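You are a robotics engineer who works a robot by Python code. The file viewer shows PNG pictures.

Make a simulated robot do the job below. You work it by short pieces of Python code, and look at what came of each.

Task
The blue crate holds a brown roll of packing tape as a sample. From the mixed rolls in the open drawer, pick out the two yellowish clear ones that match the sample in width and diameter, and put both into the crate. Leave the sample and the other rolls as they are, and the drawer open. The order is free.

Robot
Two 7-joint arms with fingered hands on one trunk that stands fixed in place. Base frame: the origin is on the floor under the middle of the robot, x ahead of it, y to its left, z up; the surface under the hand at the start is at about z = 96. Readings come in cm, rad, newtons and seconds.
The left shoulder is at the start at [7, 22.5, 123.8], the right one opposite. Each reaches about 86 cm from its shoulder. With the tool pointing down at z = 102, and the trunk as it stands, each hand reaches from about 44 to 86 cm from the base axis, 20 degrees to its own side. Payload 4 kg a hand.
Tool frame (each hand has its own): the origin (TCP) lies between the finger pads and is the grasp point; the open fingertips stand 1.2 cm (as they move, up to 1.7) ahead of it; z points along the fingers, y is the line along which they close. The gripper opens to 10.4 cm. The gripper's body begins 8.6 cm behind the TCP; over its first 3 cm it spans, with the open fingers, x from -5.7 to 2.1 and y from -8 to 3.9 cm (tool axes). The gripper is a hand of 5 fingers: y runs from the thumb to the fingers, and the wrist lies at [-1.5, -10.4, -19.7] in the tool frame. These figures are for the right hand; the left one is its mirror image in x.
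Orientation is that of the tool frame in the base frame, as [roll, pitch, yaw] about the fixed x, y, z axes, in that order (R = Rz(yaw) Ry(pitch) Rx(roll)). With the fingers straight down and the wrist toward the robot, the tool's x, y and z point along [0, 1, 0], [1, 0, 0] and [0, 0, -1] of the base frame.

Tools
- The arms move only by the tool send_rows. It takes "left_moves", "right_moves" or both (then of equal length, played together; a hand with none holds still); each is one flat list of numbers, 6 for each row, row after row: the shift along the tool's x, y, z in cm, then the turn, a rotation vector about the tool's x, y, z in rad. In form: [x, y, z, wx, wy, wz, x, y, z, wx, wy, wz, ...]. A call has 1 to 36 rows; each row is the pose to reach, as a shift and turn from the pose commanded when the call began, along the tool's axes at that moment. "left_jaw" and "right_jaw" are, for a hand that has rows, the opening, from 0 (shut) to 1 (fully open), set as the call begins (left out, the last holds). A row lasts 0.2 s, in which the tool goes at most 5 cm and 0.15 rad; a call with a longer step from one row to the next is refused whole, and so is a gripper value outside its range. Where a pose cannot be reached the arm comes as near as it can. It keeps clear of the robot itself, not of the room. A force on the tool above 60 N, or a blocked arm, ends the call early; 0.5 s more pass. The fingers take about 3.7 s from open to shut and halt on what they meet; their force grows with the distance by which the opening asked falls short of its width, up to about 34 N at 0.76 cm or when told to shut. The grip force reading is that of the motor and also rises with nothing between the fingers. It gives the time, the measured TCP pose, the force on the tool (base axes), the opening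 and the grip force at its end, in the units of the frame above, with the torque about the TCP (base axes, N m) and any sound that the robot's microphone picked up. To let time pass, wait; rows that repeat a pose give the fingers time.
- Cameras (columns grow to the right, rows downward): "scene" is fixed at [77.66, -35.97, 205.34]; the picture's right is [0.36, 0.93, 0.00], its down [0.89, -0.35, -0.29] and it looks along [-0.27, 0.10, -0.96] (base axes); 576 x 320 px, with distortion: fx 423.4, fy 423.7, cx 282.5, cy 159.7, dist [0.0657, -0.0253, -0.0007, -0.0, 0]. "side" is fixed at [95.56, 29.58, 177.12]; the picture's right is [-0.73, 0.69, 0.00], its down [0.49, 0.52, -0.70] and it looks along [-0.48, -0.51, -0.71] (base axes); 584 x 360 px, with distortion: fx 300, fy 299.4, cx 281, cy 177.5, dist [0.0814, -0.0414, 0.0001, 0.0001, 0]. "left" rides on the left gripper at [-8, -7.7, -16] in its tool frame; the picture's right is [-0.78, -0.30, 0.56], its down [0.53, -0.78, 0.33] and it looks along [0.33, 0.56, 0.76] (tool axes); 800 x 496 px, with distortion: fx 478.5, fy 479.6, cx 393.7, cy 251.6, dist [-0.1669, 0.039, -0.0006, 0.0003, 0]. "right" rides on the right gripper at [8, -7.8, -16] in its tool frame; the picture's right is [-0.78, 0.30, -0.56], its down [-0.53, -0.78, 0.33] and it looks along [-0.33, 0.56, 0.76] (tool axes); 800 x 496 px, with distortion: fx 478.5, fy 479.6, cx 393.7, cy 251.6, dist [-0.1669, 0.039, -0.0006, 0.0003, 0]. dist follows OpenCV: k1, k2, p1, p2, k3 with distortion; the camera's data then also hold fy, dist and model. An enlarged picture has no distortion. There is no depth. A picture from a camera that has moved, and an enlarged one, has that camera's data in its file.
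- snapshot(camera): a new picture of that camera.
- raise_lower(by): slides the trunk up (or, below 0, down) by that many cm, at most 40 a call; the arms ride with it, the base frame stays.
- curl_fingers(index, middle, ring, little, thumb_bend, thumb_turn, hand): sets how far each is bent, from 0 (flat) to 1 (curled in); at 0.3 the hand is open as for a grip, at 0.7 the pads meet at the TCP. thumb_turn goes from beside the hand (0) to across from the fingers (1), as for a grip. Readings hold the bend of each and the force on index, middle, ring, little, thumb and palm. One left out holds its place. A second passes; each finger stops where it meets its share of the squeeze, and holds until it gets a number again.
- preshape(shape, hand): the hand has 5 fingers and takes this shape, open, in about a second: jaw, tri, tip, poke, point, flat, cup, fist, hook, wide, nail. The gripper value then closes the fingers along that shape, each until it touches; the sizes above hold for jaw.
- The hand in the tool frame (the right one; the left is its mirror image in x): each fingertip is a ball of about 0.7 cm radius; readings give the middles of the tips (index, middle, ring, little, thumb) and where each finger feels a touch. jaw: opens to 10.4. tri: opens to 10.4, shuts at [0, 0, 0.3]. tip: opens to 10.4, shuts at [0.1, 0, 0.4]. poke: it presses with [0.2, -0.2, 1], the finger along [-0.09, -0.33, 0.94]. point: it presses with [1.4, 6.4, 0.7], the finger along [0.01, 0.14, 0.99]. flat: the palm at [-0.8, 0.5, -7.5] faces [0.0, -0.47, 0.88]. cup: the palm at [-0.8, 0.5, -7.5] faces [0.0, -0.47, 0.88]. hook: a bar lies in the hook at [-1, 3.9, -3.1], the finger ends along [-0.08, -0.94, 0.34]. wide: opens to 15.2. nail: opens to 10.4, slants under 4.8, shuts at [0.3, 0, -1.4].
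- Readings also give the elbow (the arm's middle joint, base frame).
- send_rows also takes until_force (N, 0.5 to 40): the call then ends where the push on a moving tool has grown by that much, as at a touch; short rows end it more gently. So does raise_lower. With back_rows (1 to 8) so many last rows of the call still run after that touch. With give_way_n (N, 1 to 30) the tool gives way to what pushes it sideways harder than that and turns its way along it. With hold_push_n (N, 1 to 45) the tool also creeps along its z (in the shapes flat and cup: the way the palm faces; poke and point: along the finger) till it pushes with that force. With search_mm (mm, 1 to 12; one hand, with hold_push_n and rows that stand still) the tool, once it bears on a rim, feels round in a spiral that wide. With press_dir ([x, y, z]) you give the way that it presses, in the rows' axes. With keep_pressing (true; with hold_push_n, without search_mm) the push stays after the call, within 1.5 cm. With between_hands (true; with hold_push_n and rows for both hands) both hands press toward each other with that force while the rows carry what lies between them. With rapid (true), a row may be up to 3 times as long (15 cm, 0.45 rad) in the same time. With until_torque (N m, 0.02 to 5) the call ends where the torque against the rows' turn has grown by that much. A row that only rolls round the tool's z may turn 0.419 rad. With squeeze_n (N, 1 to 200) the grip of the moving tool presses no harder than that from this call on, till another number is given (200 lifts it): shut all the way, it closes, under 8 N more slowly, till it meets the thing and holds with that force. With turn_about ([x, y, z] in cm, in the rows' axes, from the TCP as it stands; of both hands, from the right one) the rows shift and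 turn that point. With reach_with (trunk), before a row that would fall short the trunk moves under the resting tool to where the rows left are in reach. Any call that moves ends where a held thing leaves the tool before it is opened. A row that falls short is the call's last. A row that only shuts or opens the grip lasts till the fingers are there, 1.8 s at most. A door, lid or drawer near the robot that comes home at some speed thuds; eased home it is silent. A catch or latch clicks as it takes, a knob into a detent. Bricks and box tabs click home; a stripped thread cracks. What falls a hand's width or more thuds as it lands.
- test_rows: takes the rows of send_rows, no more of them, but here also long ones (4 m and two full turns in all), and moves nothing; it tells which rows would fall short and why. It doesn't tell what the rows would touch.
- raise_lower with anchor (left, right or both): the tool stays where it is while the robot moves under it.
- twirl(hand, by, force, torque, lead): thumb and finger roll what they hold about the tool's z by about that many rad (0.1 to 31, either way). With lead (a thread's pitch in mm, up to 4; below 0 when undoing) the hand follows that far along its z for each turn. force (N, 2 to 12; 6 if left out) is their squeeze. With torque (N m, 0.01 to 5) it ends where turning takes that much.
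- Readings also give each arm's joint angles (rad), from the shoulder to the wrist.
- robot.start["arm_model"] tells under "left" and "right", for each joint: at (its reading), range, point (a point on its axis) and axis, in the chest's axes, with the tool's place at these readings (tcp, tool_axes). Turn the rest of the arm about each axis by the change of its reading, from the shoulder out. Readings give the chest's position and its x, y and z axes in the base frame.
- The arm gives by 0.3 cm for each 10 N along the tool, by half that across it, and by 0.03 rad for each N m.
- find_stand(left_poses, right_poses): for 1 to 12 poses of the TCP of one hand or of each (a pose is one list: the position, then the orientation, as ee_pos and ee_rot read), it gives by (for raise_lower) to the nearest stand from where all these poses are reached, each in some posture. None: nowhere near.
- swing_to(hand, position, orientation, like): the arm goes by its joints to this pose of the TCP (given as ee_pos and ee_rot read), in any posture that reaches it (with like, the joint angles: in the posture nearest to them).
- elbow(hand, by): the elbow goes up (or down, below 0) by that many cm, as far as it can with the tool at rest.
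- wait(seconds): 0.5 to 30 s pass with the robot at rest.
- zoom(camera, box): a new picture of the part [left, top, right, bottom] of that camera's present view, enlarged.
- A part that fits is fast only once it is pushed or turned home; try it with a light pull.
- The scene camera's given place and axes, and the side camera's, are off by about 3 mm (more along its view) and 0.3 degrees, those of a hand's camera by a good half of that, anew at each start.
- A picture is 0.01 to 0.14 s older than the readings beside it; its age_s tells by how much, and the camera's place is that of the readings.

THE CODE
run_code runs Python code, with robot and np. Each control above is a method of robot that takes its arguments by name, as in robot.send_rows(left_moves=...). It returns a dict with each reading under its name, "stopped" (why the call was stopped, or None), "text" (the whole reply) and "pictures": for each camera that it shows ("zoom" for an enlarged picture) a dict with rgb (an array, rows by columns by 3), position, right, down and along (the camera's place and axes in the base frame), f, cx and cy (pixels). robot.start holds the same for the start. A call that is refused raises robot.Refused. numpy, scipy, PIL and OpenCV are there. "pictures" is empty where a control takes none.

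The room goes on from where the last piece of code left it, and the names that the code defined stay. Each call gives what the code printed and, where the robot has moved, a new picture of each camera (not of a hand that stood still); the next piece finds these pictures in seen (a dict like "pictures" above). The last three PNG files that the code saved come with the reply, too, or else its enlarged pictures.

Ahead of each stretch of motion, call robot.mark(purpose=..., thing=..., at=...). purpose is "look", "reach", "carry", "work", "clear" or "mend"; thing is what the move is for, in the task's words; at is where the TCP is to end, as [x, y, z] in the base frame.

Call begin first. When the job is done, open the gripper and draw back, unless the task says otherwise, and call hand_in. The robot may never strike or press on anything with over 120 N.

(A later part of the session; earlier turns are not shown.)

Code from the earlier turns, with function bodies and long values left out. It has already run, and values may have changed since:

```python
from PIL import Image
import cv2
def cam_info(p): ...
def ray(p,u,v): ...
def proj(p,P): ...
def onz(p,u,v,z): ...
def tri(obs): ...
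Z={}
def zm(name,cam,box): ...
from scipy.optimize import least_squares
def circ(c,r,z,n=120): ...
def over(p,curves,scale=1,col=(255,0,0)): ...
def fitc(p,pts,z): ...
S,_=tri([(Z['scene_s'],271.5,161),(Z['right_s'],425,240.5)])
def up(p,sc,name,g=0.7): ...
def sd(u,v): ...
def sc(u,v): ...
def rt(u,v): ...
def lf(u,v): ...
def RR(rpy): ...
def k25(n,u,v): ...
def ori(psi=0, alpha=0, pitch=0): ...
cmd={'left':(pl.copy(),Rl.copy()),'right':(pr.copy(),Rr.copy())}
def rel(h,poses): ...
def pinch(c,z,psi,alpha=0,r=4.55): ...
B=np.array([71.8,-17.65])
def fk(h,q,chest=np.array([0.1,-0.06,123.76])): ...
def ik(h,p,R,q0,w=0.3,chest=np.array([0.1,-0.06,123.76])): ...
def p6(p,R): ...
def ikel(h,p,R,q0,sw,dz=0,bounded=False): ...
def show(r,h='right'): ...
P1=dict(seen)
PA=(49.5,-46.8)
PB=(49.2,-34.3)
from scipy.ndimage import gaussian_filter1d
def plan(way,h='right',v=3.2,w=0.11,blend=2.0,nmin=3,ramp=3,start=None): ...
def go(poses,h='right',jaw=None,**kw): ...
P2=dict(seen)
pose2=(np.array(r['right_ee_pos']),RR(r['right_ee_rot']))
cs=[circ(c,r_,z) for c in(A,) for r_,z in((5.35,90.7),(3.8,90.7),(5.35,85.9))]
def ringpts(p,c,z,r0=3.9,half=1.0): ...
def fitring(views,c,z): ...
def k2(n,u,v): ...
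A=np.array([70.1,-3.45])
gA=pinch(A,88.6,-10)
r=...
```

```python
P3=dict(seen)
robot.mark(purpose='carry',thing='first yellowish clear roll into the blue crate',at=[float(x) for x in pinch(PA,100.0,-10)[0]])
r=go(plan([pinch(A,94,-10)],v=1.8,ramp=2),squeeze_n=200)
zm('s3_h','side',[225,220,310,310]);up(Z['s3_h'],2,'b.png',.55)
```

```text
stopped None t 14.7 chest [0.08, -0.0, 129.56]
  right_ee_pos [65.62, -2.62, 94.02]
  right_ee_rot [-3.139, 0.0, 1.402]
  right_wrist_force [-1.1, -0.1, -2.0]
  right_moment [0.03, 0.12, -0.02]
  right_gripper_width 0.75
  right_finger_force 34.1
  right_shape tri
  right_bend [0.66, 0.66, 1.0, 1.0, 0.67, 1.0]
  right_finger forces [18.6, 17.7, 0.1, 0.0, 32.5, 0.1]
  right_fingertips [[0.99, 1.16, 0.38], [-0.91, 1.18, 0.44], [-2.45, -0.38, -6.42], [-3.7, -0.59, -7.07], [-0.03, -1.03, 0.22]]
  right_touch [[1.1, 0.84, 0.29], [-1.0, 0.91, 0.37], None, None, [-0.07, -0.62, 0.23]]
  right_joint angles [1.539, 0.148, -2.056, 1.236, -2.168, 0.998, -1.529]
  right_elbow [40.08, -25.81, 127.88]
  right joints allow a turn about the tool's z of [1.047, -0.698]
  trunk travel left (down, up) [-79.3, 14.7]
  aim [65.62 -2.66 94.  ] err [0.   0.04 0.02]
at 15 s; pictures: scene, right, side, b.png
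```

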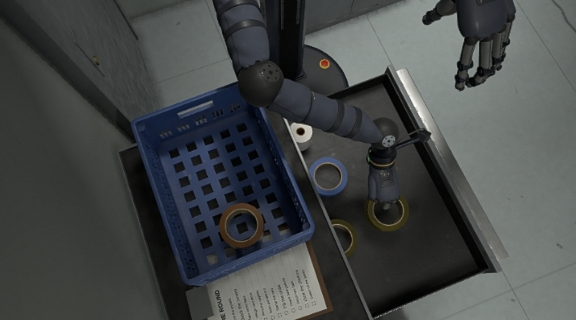

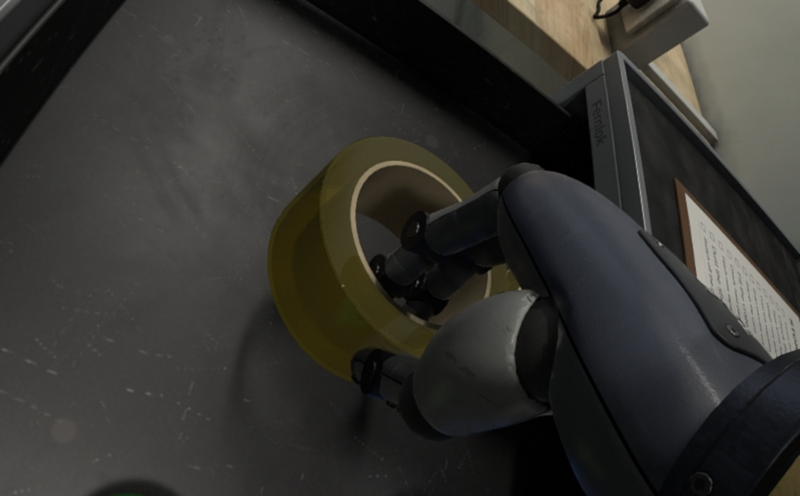

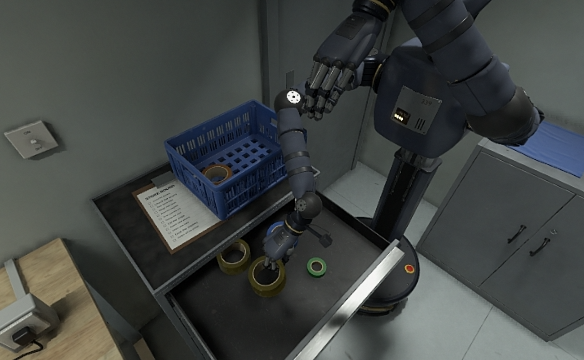

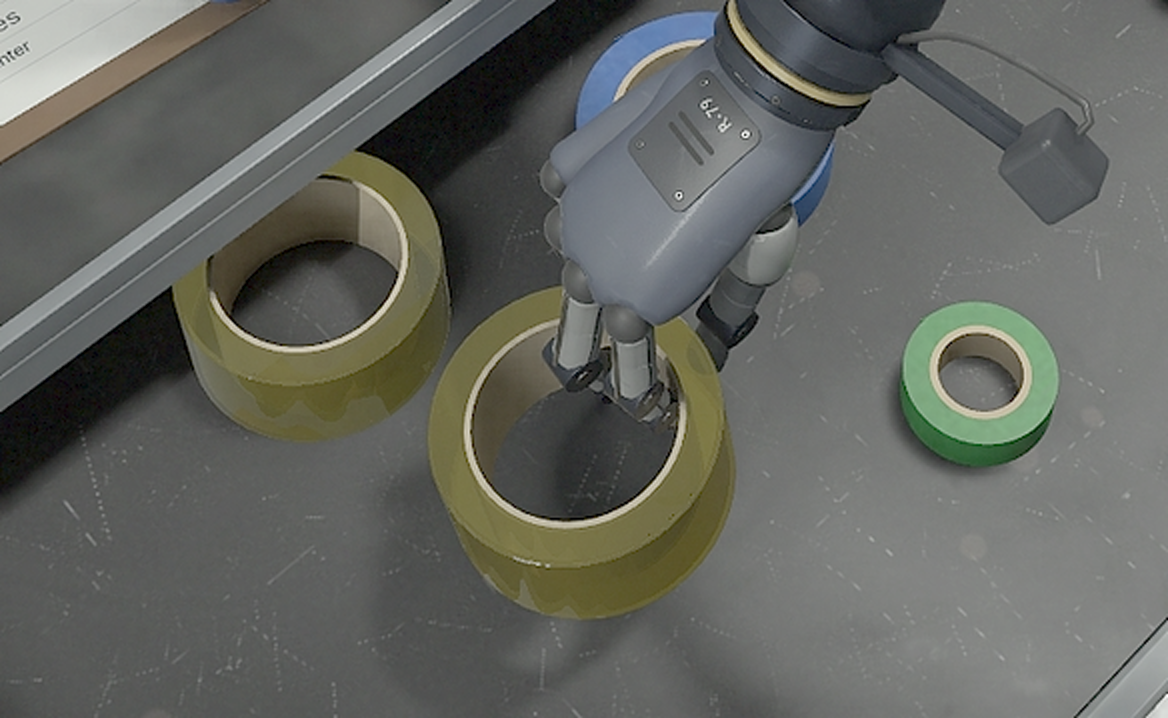

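```python
P4=dict(seen)
path=plan([pinch((69,-6),108,-10),pinch((64,-14),121,-10),pinch((53,-35),121,-10),pinch((49.8,-45.5),118,-10),pinch(PA,111,-10)],v=3.2,blend=3)
print(len(path));print(np.array([p+R@[0,4.55,0] for p,R in path]))
t=robot.test_rows(right_moves=rel('right',path));print(t['text'])
if t['text'].startswith('every'): r=go(path)
```

```text
26
[[ 70.06  -3.54  94.52]
 [ 69.94  -3.83  96.06]
 [ 69.74  -4.3   98.64]
 [ 69.49  -4.86 101.73]
 [ 69.2   -5.49 104.79]
 [ 68.73  -6.36 107.73]
 [ 67.99  -7.61 110.45]
 [ 67.06  -9.11 113.04]
 [ 66.08 -10.68 115.58]
 [ 65.07 -12.31 118.  ]
 [ 63.96 -14.21 119.87]
 [ 62.67 -16.57 120.77]
 [ 61.25 -19.26 120.98]
 [ 59.79 -22.04 121.  ]
 [ 58.33 -24.83 121.  ]
 [ 56.86 -27.62 121.  ]
 [ 55.41 -30.42 120.99]
 [ 54.02 -33.22 120.88]
 [ 52.81 -36.07 120.51]
 [ 51.82 -38.95 119.84]
 [ 50.94 -41.77 118.94]
 [ 50.22 -44.15 117.59]
 [ 49.79 -45.66 115.39]
 [ 49.6  -46.37 113.03]
 [ 49.52 -46.7  111.51]
 [ 49.5  -46.8  111.  ]]
every row is in reach
right fingertips at the last pose, as now bent (base frame): [[46.4, -45.2, 110.6], [46.0, -47.1, 110.6], [44.2, -48.4, 117.5], [43.8, -49.5, 118.1], [43.9, -45.8, 110.8]]
stopped None t 20.4 chest [0.1, -0.16, 129.78]
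  right_ee_pos [44.95, -46.0, 111.06]
  right_ee_rot [-3.141, -0.002, 1.392]
  right_wrist_force [-0.7, -1.0, -1.5]
  right_moment [-0.01, 0.08, 0.0]
  right_gripper_width 0.7
  right_finger_force 34.1
  right_shape tri
  right_bend [0.66, 0.66, 1.0, 1.0, 0.67, 1.0]
  right_finger forces [16.1, 16.4, 0.0, 0.0, 31.7, 0.2]
  right_fingertips [[0.99, 1.16, 0.38], [-0.85, 1.22, 0.42], [-2.45, -0.38, -6.42], [-3.7, -0.59, -7.07], [0.06, -1.16, 0.21]]
  right_touch [[1.16, 0.8, 0.3], [-0.84, 0.8, 0.25], None, None, [0.1, -0.63, 0.27]]
  right_joint angles [2.138, 1.709, -2.051, 2.08, -1.96, 1.138, -2.515]
  right_elbow [5.08, -55.6, 127.48]
  right joints allow a turn about the tool's z of [5.76, -0.175]
  trunk travel left (down, up) [-79.3, 14.7]
  aim [ 45.02 -46.01 111.  ] err [-0.07  0.01  0.06]
at 20 s; pictures: scene, right, side
```

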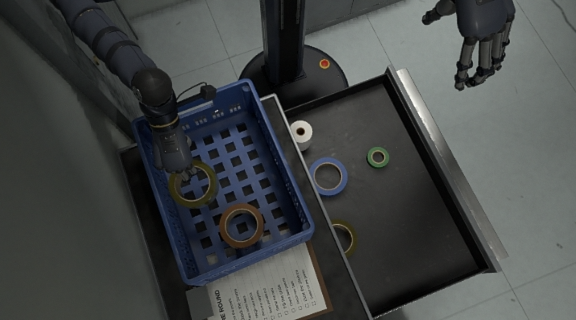

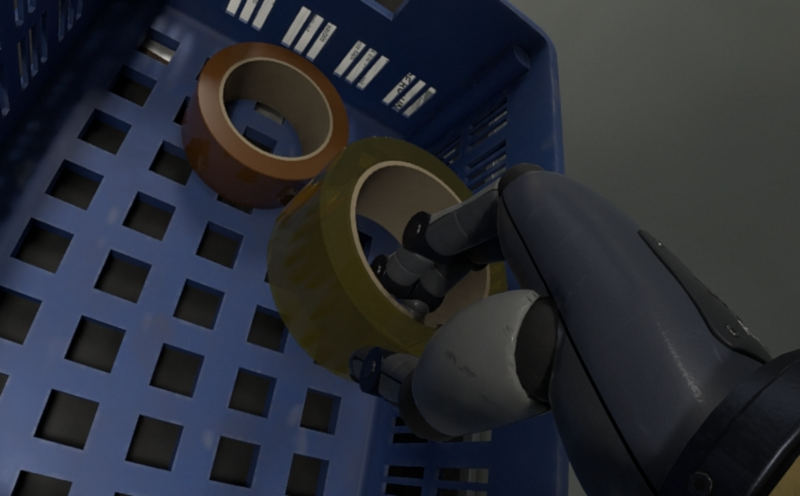

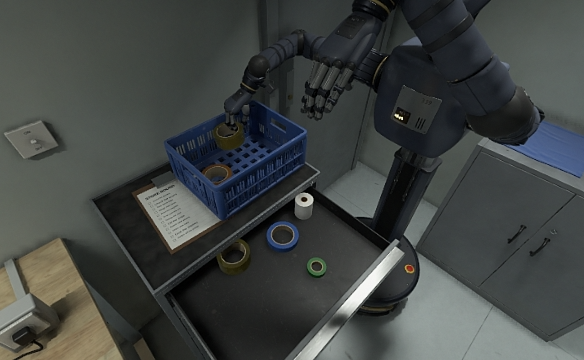

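```python
P5=dict(seen);pose5=(np.array(r['right_ee_pos']),RR(r['right_ee_rot']))
print('door plate',tri([k25('side_w',645,277),k25('scene_w',345,128)]),tri([k25('side_w',611,290),k25('scene_w',366,205)]))
zm('s5','side',[200,15,340,160]);up(Z['s5'],2.5,'a.png',.55)
zm('c5','scene',[120,110,290,255]);
cs=[circ(PA,5.35,97.3),circ(PB,5.35,97.3),circ(pose5[0]+pose5[1]@[0,4.55,0],5.35,112.7)]
Image.fromarray(over(Z['c5'],cs,2.5)).save('b.png')
Image.fromarray(over(P5['right'],cs+[circ(S,5.35,102.1)],2)).save('c.png')
t=robot.test_rows(right_moves=rel('right',[pinch(PA,100,-10),pinch(PA,112,-10),pinch((52,-38),119,-15),pinch((62,-14),117,-50),pinch(B+[0,3],101,-80,-12),pinch(B,89,-80,-12)]));print(t['text'])
```

```text
door plate (array([  1.17, -62.03, 113.2 ]), [0.01, 0.01]) (array([  6.36, -62.02, 113.48]), [0.05, 0.05])
every row is in reach
right fingertips at the last pose, as now bent (base frame): [[72.3, -14.2, 88.8], [70.5, -14.5, 88.4], [67.2, -13.4, 94.8], [65.9, -13.5, 95.2], [70.9, -12.1, 88.8]]
at 20 s; pictures: scene, side, a.png, b.png, c.png
```

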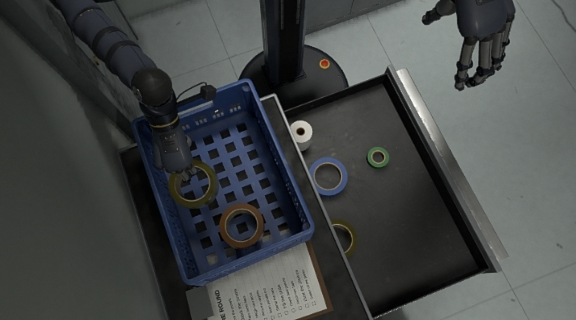

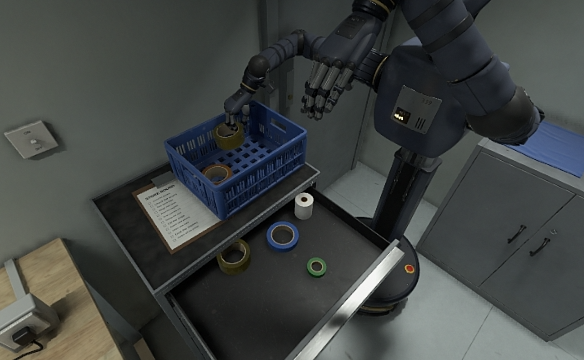

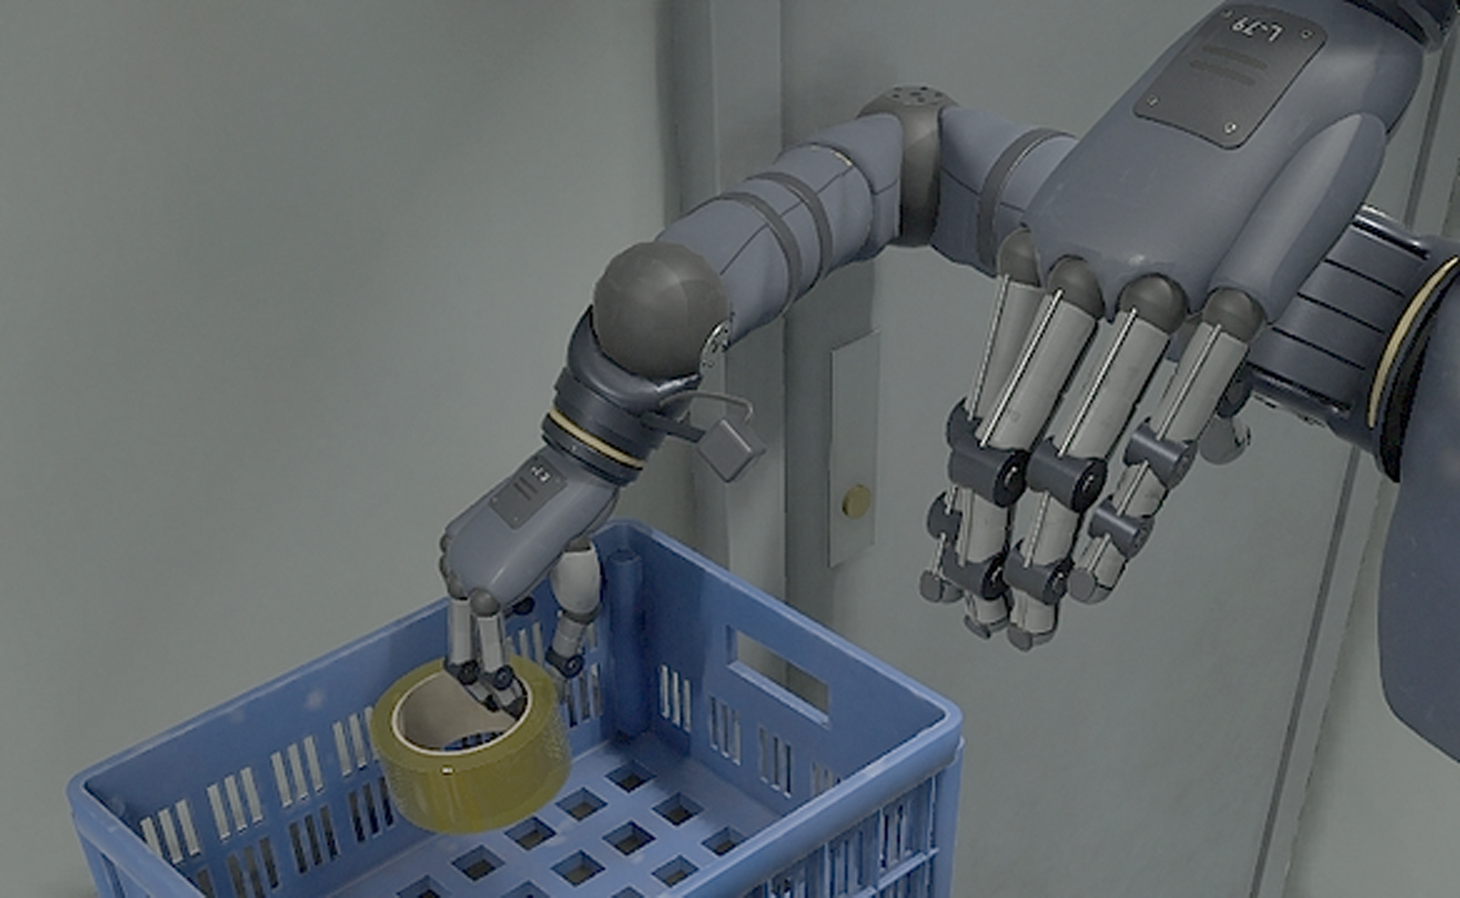

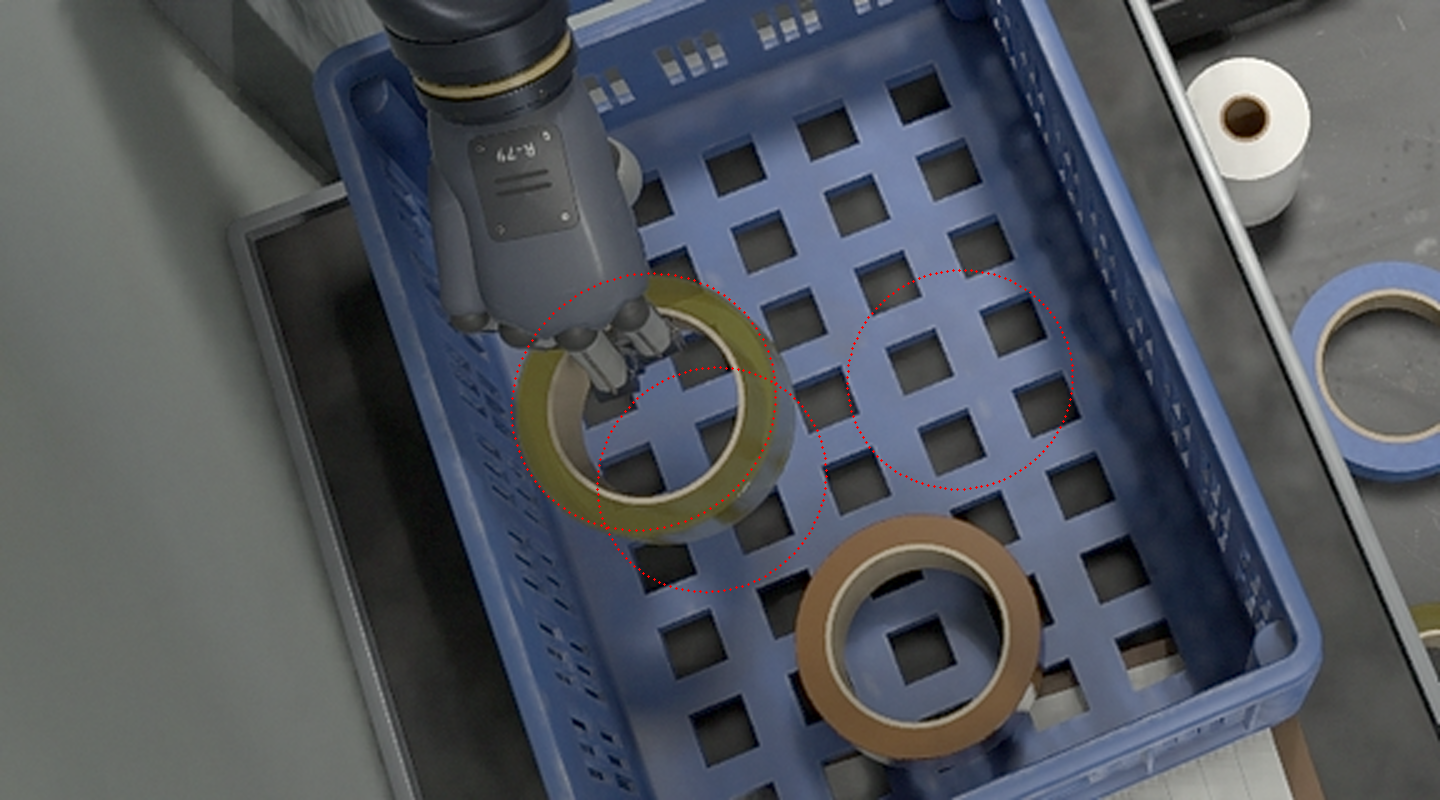

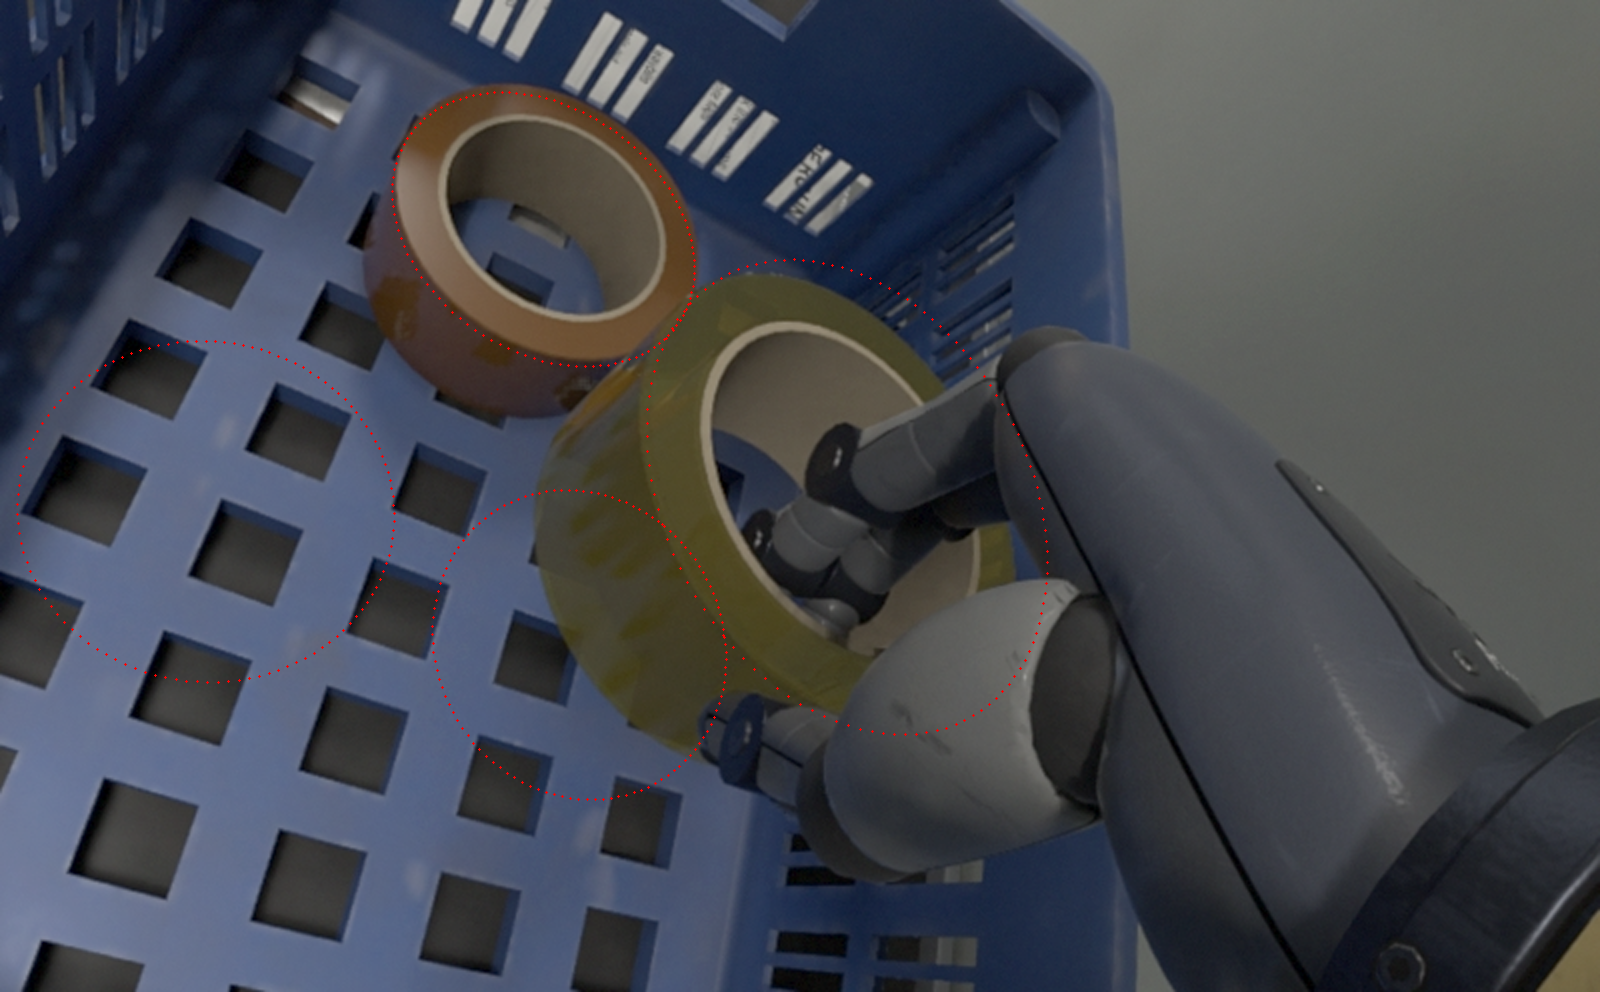

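```python
r=go(plan([pinch(PA,102.5,-10)],v=2.4,ramp=2))
if not r['stopped'] and r['right_elbow'][2]>116:
    r=go([pinch(PA,z,-10) for z in np.arange(102.1,99.2,-0.35)],until_force=5)
```

```text
stopped None t 22.6 chest [0.11, -0.16, 129.78]
  right_ee_pos [45.04, -45.91, 102.53]
  right_ee_rot [-3.141, -0.002, 1.392]
  right_wrist_force [-0.2, -0.2, -0.8]
  right_moment [0.04, 0.11, 0.02]
  right_gripper_width 0.74
  right_finger_force 34.4
  right_shape tri
  right_bend [0.66, 0.67, 1.0, 1.0, 0.67, 1.0]
  right_finger forces [16.8, 17.2, 0.0, 0.1, 32.5, 0.0]
  right_fingertips [[0.99, 1.16, 0.38], [-0.84, 1.22, 0.35], [-2.45, -0.38, -6.42], [-3.7, -0.59, -7.07], [0.06, -1.16, 0.21]]
  right_touch [[1.14, 0.78, 0.28], [-0.83, 0.81, 0.3], None, None, [0.1, -0.64, 0.23]]
  right_joint angles [1.967, 1.682, -2.185, 2.051, -2.15, 0.88, -2.375]
  right_elbow [5.78, -55.72, 128.16]
  right joints allow a turn about the tool's z of [5.76, -0.349]
  trunk travel left (down, up) [-79.3, 14.7]
  aim [ 45.02 -46.01 102.5 ] err [0.02 0.1  0.03]
stopped stopped in row 9 (right hand): the force on the tool changed by as much as was asked; the commanded pose now lies on the row's line, as far along as the tool got t 25.1 chest [0.1, -0.15, 129.77]
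  right_ee_pos [45.07, -45.9, 99.99]
  right_ee_rot [3.134, 0.0, 1.395]
  right_wrist_force [0.3, -0.1, -1.2]
  right_moment [0.02, -0.05, 0.02]
  right_gripper_width 0.81
  right_finger_force 34.0
  right_shape tri
  right_bend [0.67, 0.69, 1.0, 1.0, 0.67, 1.0]
  right_finger forces [22.4, 19.0, 0.1, 0.0, 33.8, 0.0]
  right_fingertips [[0.89, 1.12, 0.32], [-1.0, 0.98, 0.18], [-2.45, -0.38, -6.42], [-3.7, -0.59, -7.07], [0.2, -1.22, 0.31]]
  right_touch [[0.96, 0.78, 0.35], [-1.34, 0.77, 0.46], None, None, [0.15, -0.8, 0.35]]
  right_joint angles [1.909, 1.658, -2.225, 2.032, -2.232, 0.796, -2.302]
  right_elbow [6.19, -55.73, 128.22]
  right joints allow a turn about the tool's z of [5.76, -0.349]
  trunk travel left (down, up) [-79.3, 14.7]
  stopped in row 9 (right hand) the force on the tool changed by as much as was asked; the commanded pose now lies on the row's line, as far along as the tool got
  aim [ 45.02 -46.01  99.3 ] err [0.05 0.11 0.69]
at 25 s; pictures: scene, right, side
```

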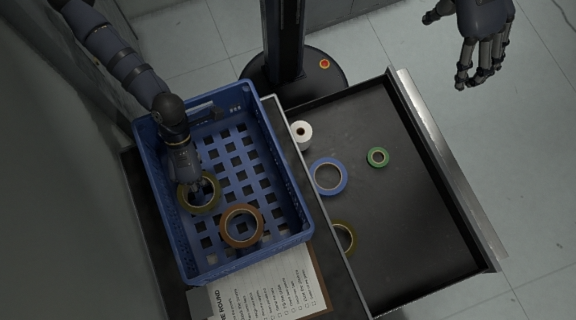

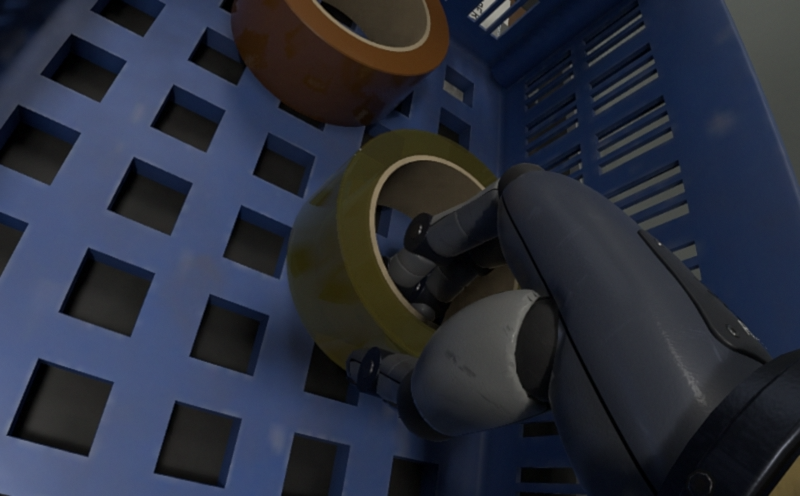

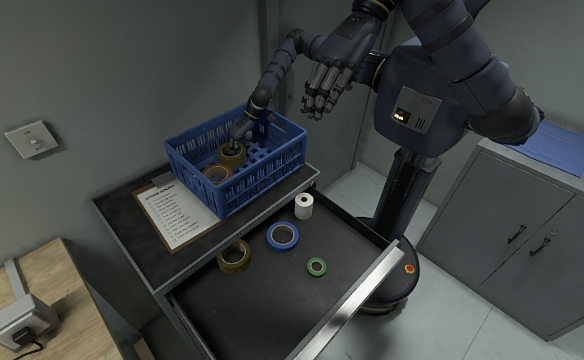

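```python
B=np.array([71.9,-17.8])
def handpts(op):
    ty=op/2+0.75;f=(op-4.1)/6.2
    C={'mPIP':([-0.9,4.96+1.3*f,-3.63-.65*f],1.0,.95),'mDIP':([-0.9,4.3+2.2*f,-0.9-.6*f],.9,.85),'iPIP':([1.15,3.97+.4*f,-3.9],1.0,.95),'iDIP':([1.05,4.0+1.2*f,-1.2-.3*f],.9,.85),'mtip':([-.85,ty,.4],0.3,.75),'itip':([.92,ty,.4],0.3,.75),'rPIP':([-2.9,2.4,-3.85],1,.95),'lPIP':([-4.4,1.8,-4.8],.9,.85),'mMCP':([-1.1,3.1,-8.3],.6,1.1),'rMCP':([-3,2.6,-8.3],.6,1.1),'lMCP':([-4.7,1.7,-8.4],1,1.1)}
    a=np.linspace(0,2*np.pi,16,endpoint=False)
    return {k:np.vstack([np.array(c)+np.c_[np.full(16,sx*hl),rr*np.cos(a),rr*np.sin(a)] for sx in(-1,1)]) for k,(c,hl,rr) in C.items()}
def gposeB(psi,al,pt,op,z=88.9,rin=2.5):
    R=ori(psi,al,pt);a=np.radians(psi);d=np.array([np.cos(a),np.sin(a)]);tip=R@[0,op/2+.75,.4]
    return np.r_[B-rin*d-tip[:2],z],R
for psi,al,pt,op in[(-72,-12,5,6.7),(-72,-10,5,8),(-75,-12,4,8),(-65,-6,5,8),(-70,-10,3,9),(-80,-15,5,6.7),(-70,-8,0,10)]:
    p,R=gposeB(psi,al,pt,op);H={k:p+v@R.T for k,v in handpts(op).items()}
    w=p+R@[-1.5,-10.4,-19.7]
    print((psi,al,pt,op),p,'edge',{k:round(float(v[:,1].min()+18.9),1) for k,v in H.items() if k in('mPIP','mDIP','lMCP')},'ring z',H['rPIP'][:,2].min().round(1),'reach',np.linalg.norm(w-[7.05,-22.5,129.6]).round(1))
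```

```text
(-72, -12, 5, 6.7) [ 69.78 -11.53  88.9 ] edge {'mPIP': 0.7, 'mDIP': 1.1, 'lMCP': 3.0} ring z 91.1 reach 61.9
(-72, -10, 5, 8) [ 69.59 -10.91  88.9 ] edge {'mPIP': 1.1, 'mDIP': 1.3, 'lMCP': 3.8} ring z 91.3 reach 62.5
(-75, -12, 4, 8) [ 69.94 -10.8   88.9 ] edge {'mPIP': 1.2, 'mDIP': 1.3, 'lMCP': 4.0} ring z 91.1 reach 62.8
(-65, -6, 5, 8) [ 68.79 -11.23  88.9 ] edge {'mPIP': 0.9, 'mDIP': 1.0, 'lMCP': 3.0} ring z 91.6 reach 61.5
(-70, -10, 3, 9) [ 69.18 -10.53  88.9 ] edge {'mPIP': 1.2, 'mDIP': 1.3, 'lMCP': 3.7} ring z 91.2 reach 61.7
(-80, -15, 5, 6.7) [ 70.65 -11.3   88.9 ] edge {'mPIP': 1.1, 'mDIP': 1.3, 'lMCP': 4.1} ring z 90.9 reach 63.6
(-70, -8, 0, 10) [ 69.03 -10.07  88.9 ] edge {'mPIP': 1.3, 'mDIP': 1.3, 'lMCP': 3.9} ring z 91.2 reach 62.1
at 25 s; pictures: none, as the robot has not moved
```

```python
robot.mark(purpose='clear',thing='first yellowish clear roll in the blue crate',at=[45.0,-45.9,108.0])
r=go([cmd['right']],jaw=0.42)
gB=gposeB(-70,-8,2,9.3)
preB=(gB[0]+[0,0.6,10.5],gB[1])
p0=cmd['right'][0]
path=plan([(np.r_[p0[:2],111],ori(-10)),(np.array([49,-37,117.5]),ori(-18,-1)),(np.array([58,-18,117.5]),ori(-45,-4,1)),(gB[0]+[-1.5,0.8,19],ori(-66,-7,2)),preB],v=3.6,w=0.13,blend=2.5)
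print(len(path));print(np.array([p for p,R in path]))
t=robot.test_rows(right_moves=rel('right',path+[gB,(gB[0]+[-1.5,2.8,0.6],ori(-62,-8,2))]));print(t['text'])
if t['text'].startswith('every') and r['right_gripper_width']>3:
    robot.mark(purpose='reach',thing='second yellowish clear roll, partly under the top in the drawer',at=[float(x) for x in gB[0]])
    r=go(path,jaw=0.9)
```

```text
stopped None t 26.8 chest [0.09, -0.13, 129.78]
  right_ee_pos [45.07, -45.93, 99.95]
  right_ee_rot [-3.14, -0.001, 1.395]
  right_wrist_force [-0.5, 0.1, 0.0]
  right_mean force [-0.09, -0.21, 0.15]
  right_moment [0.01, 0.02, -0.05]
  right_gripper_width 4.47
  right_finger_force 0.0
  right_shape tri
  right_bend [0.54, 0.54, 0.96, 0.97, 0.52, 1.0]
  right_finger forces [0.0, 0.0, 0.1, 0.1, 0.0, 0.0]
  right_fingertips [[0.83, 2.83, 0.47], [-0.93, 2.89, 0.19], [-2.5, -0.64, -5.74], [-3.64, -0.94, -6.29], [0.02, -3.03, 0.25]]
  right_joint angles [1.908, 1.653, -2.225, 2.025, -2.217, 0.798, -2.311]
  right_elbow [6.28, -55.51, 128.36]
  right joints allow a turn about the tool's z of [5.76, -0.349]
  trunk travel left (down, up) [-79.3, 14.7]
  aim [ 45.07 -45.9   99.99] err [ 0.   -0.03 -0.04]
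22
[[ 45.07 -45.9  100.59]
 [ 45.07 -45.9  102.39]
 [ 45.07 -45.89 105.38]
 [ 45.17 -45.67 108.85]
 [ 45.73 -44.4  111.69]
 [ 46.81 -41.96 113.86]
 [ 48.02 -39.22 115.78]
 [ 49.34 -36.31 117.11]
 [ 50.82 -33.16 117.47]
 [ 52.36 -29.91 117.5 ]
 [ 53.9  -26.66 117.5 ]
 [ 55.44 -23.42 117.5 ]
 [ 57.02 -20.25 117.36]
 [ 58.82 -17.56 116.47]
 [ 60.9  -15.48 114.6 ]
 [ 63.07 -13.58 112.45]
 [ 65.22 -11.71 110.27]
 [ 67.06 -10.24 107.81]
 [ 68.15  -9.72 104.68]
 [ 68.72  -9.73 101.76]
 [ 69.04  -9.77  99.99]
 [ 69.14  -9.79  99.4 ]]
every row is in reach
right fingertips at the last pose, as now bent (base frame): [[69.6, -9.7, 89.0], [68.1, -10.6, 88.9], [64.2, -8.5, 94.5], [63.1, -8.8, 94.9], [66.1, -5.0, 88.8]]
stopped None t 31.5 chest [-0.01, 0.01, 129.73]
  right_ee_pos [69.03, -9.62, 99.13]
  right_ee_rot [3.107, -0.134, 0.361]
  right_wrist_force [-0.2, 0.7, 0.4]
  right_moment [0.0, -0.02, -0.03]
  right_gripper_width 9.37
  right_finger_force 0.1
  right_shape tri
  right_bend [0.34, 0.34, 0.95, 0.96, 0.33, 0.98]
  right_finger forces [0.1, 0.0, 0.0, 0.0, 0.0, 0.1]
  right_fingertips [[0.91, 5.44, 0.43], [-0.99, 5.42, 0.46], [-2.47, -0.66, -5.47], [-3.65, -0.83, -6.19], [0.01, -5.49, 0.31]]
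  right_joint angles [1.517, 0.019, -1.934, 0.869, -2.026, 1.517, -0.927]
  right_elbow [39.98, -20.97, 126.81]
  right joints allow a turn about the tool's z of [0.349, -1.745]
  trunk travel left (down, up) [-79.3, 14.7]
  aim [69.14 -9.79 99.4 ] err [-0.11  0.17 -0.27]
at 32 s; pictures: scene, right, side
```

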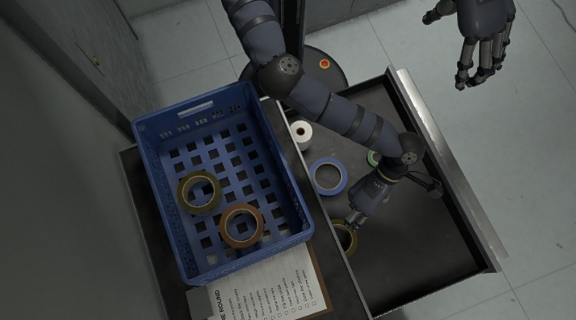

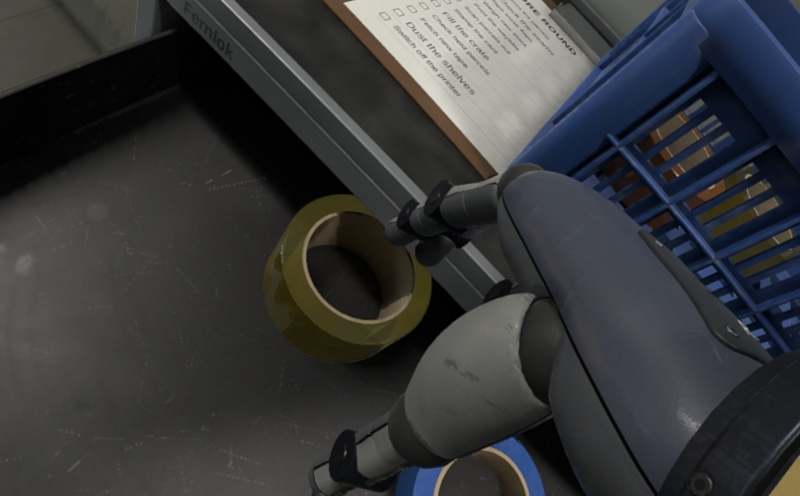

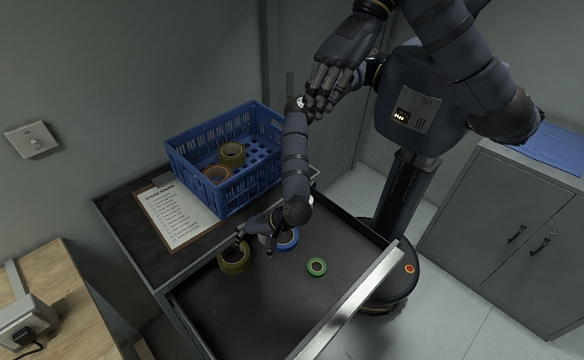

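```python
P6=dict(seen);pose6=(np.array(r['right_ee_pos']),RR(r['right_ee_rot']));tips=np.array(r['right_fingertips'])
zm('r6','right',[235,165,495,385]);zm('s6','side',[205,205,305,285]);zm('c6','scene',[315,190,395,265])
tw=pose6[0]+tips[[0,1,4]]@pose6[1].T;tg=gB[0]+tips[[0,1,4]]@gB[1].T
print('now',tw,'goal',tg,'r',np.linalg.norm(tg[:,:2]-B,axis=1))
print('B all',fitring([Z[k] for k in('r1_y','r6','side_y','scene_y','left_y')],B,90.5),fitring([Z[k] for k in('r6','scene_y')],B,90.5))
cs=[circ(B,r_,z) for r_,z in((5.35,90.6),(3.8,90.6),(5.35,85.8))]+[np.c_[np.linspace(55,90,100),np.full(100,-18.9),np.full(100,z)] for z in(97.3,93.4)]+[circ(t_,0.7,t_[2],16) for t_ in tw]
Image.fromarray(over(Z['r6'],cs,2)).save('a.png');Image.fromarray(over(Z['c6'],cs,2.5)).save('b.png');up(P6['right'],1.5,'c.png',0.4)
```

```text
now [[ 71.83 -14.39  99.01]
 [ 70.07 -15.04  98.73]
 [ 67.17  -4.47  98.64]] goal [[ 71.91 -15.18  88.79]
 [ 70.14 -15.81  88.5 ]
 [ 67.32  -5.22  88.4 ]] r [ 2.62  2.66 13.39]
B all (array([ 71.91, -17.83,  90.7 ,   3.9 ]), np.float64(0.10940498075569893)) (array([ 71.8 , -17.87,  90.  ,   3.99]), np.float64(0.05697029371731288))
at 32 s; pictures: a.png, b.png, c.png
```

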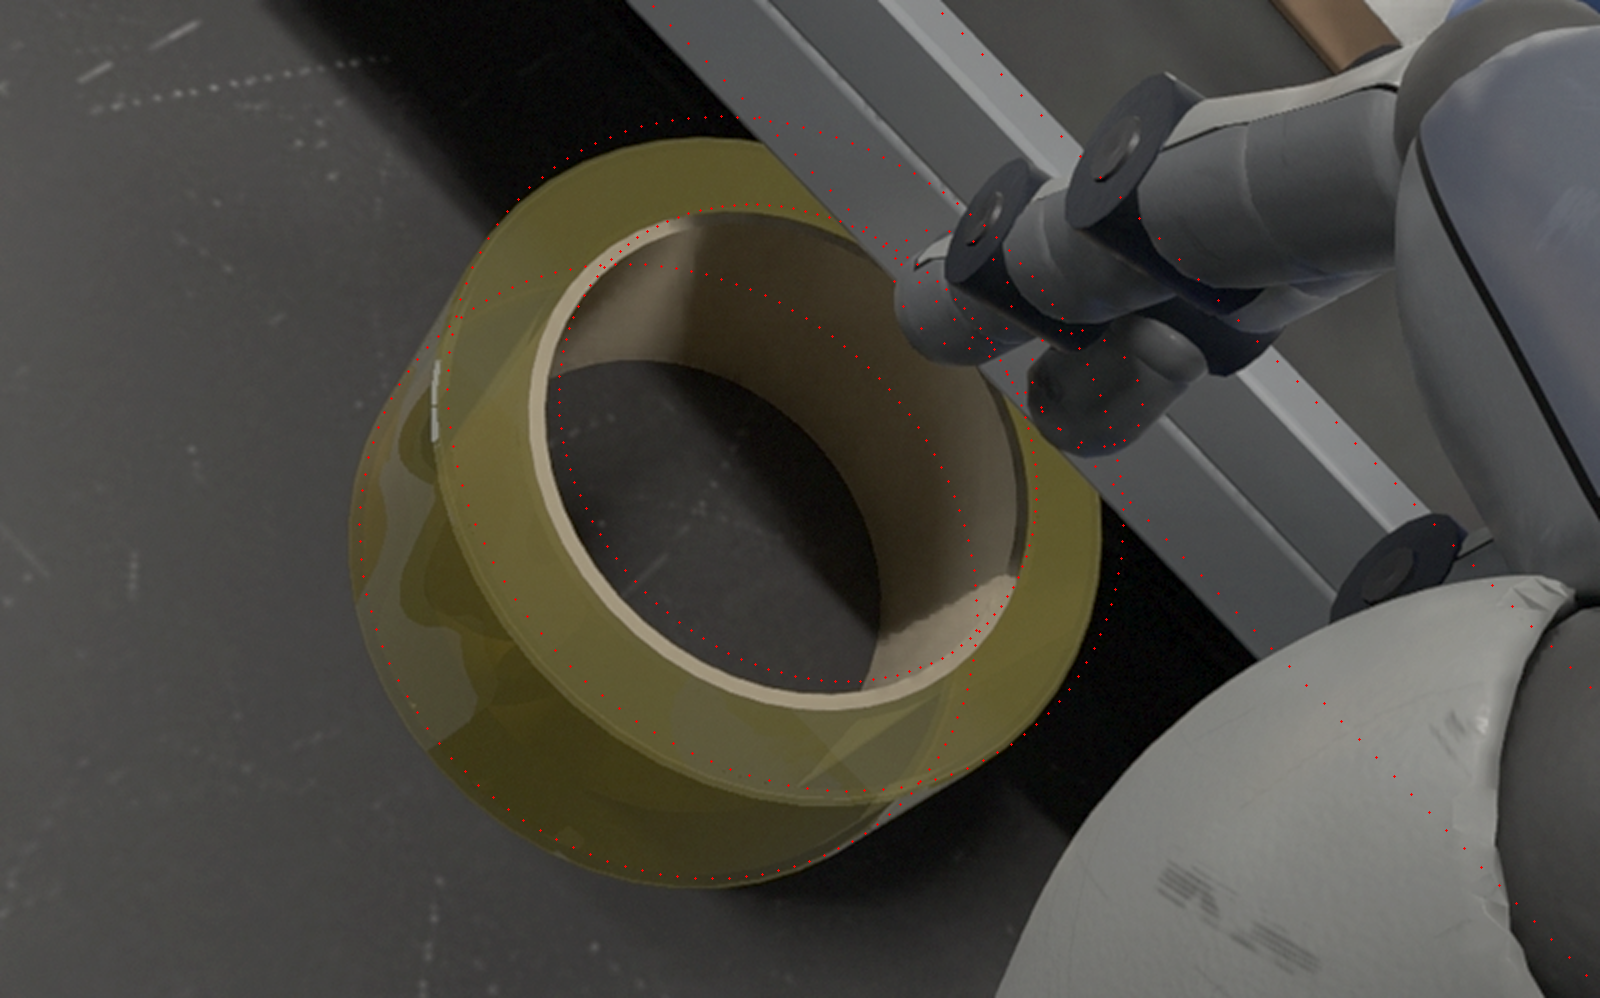

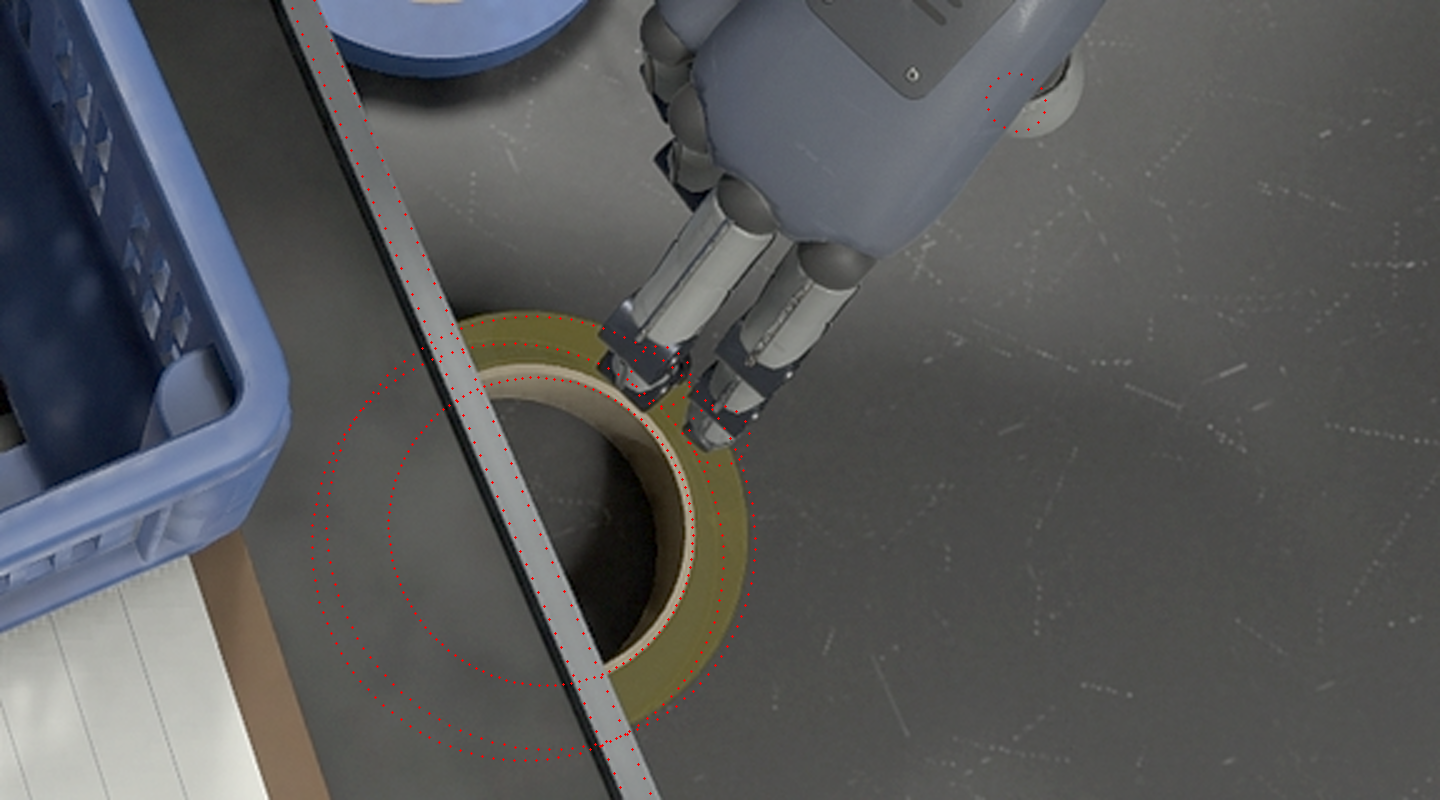

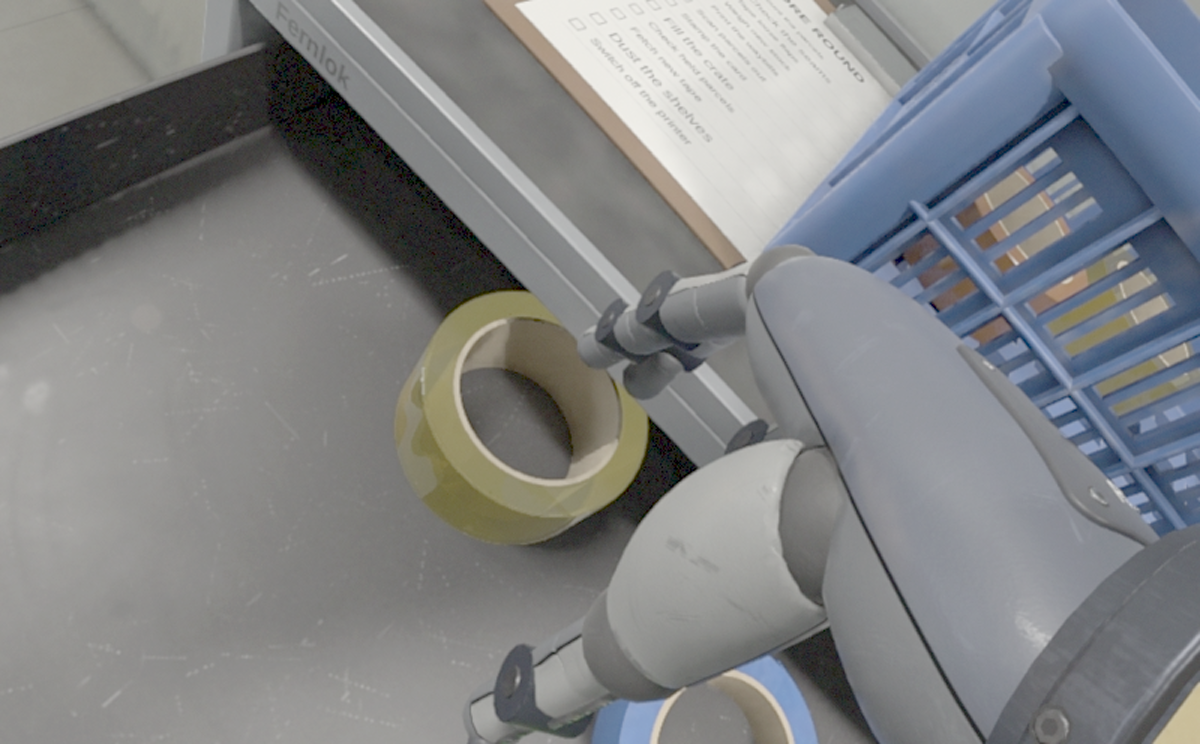

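```python
gB=(gB[0]+[0.05,-0.15,-0.05],gB[1])
r=go(plan([(gB[0]+[0,0,4.2],gB[1])],v=2.0,ramp=2))
if not r['stopped'] and max(r['right_finger forces'])<1 and r['right_elbow'][2]>118:
    r=go([(gB[0]+[0,0,d],gB[1]) for d in np.linspace(3.75,0,9)],until_force=5)
zm('r7','right',[235,105,555,425]);zm('c7','scene',[315,190,395,265])
```

```text
stopped None t 33.0 chest [-0.01, -0.01, 129.73]
  right_ee_pos [69.13, -10.54, 92.69]
  right_ee_rot [3.107, -0.133, 0.359]
  right_wrist_force [0.5, 0.7, -0.6]
  right_moment [0.03, -0.01, 0.0]
  right_gripper_width 9.37
  right_finger_force 0.0
  right_shape tri
  right_bend [0.34, 0.34, 0.95, 0.96, 0.33, 0.98]
  right_finger forces [0.0, 0.1, 0.0, 0.1, 0.0, 0.1]
  right_fingertips [[0.91, 5.44, 0.43], [-0.99, 5.42, 0.46], [-2.47, -0.66, -5.47], [-3.65, -0.83, -6.19], [0.01, -5.49, 0.31]]
  right_joint angles [1.4, -0.019, -1.976, 0.749, -2.068, 1.414, -0.922]
  right_elbow [39.29, -19.67, 123.36]
  right joints allow a turn about the tool's z of [0.175, -1.745]
  trunk travel left (down, up) [-79.3, 14.7]
  aim [ 69.19 -10.54  93.05] err [-0.06 -0.   -0.36]
stopped None t 35.3 chest [-0.01, -0.08, 129.82]
  right_ee_pos [69.09, -10.58, 88.57]
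  right_ee_rot [3.107, -0.133, 0.359]
  right_wrist_force [-0.5, 0.3, 0.2]
  right_moment [0.0, 0.0, -0.02]
  right_gripper_width 9.37
  right_finger_force 0.0
  right_shape tri
  right_bend [0.34, 0.34, 0.95, 0.96, 0.33, 0.98]
  right_finger forces [0.1, 0.1, 0.0, 0.0, 0.0, 0.1]
  right_fingertips [[0.91, 5.44, 0.43], [-0.99, 5.42, 0.46], [-2.47, -0.66, -5.47], [-3.65, -0.83, -6.19], [0.01, -5.49, 0.31]]
  right_joint angles [1.236, -0.058, -1.749, 0.599, -2.328, 1.4, -0.993]
  right_elbow [37.78, -18.57, 118.91]
  right joints allow a turn about the tool's z of [0.175, -1.745]
  trunk travel left (down, up) [-79.3, 14.7]
  aim [ 69.19 -10.54  88.85] err [-0.1  -0.04 -0.28]
at 35 s; pictures: scene, right, side, 094_zoom.png, 095_zoom.png
```

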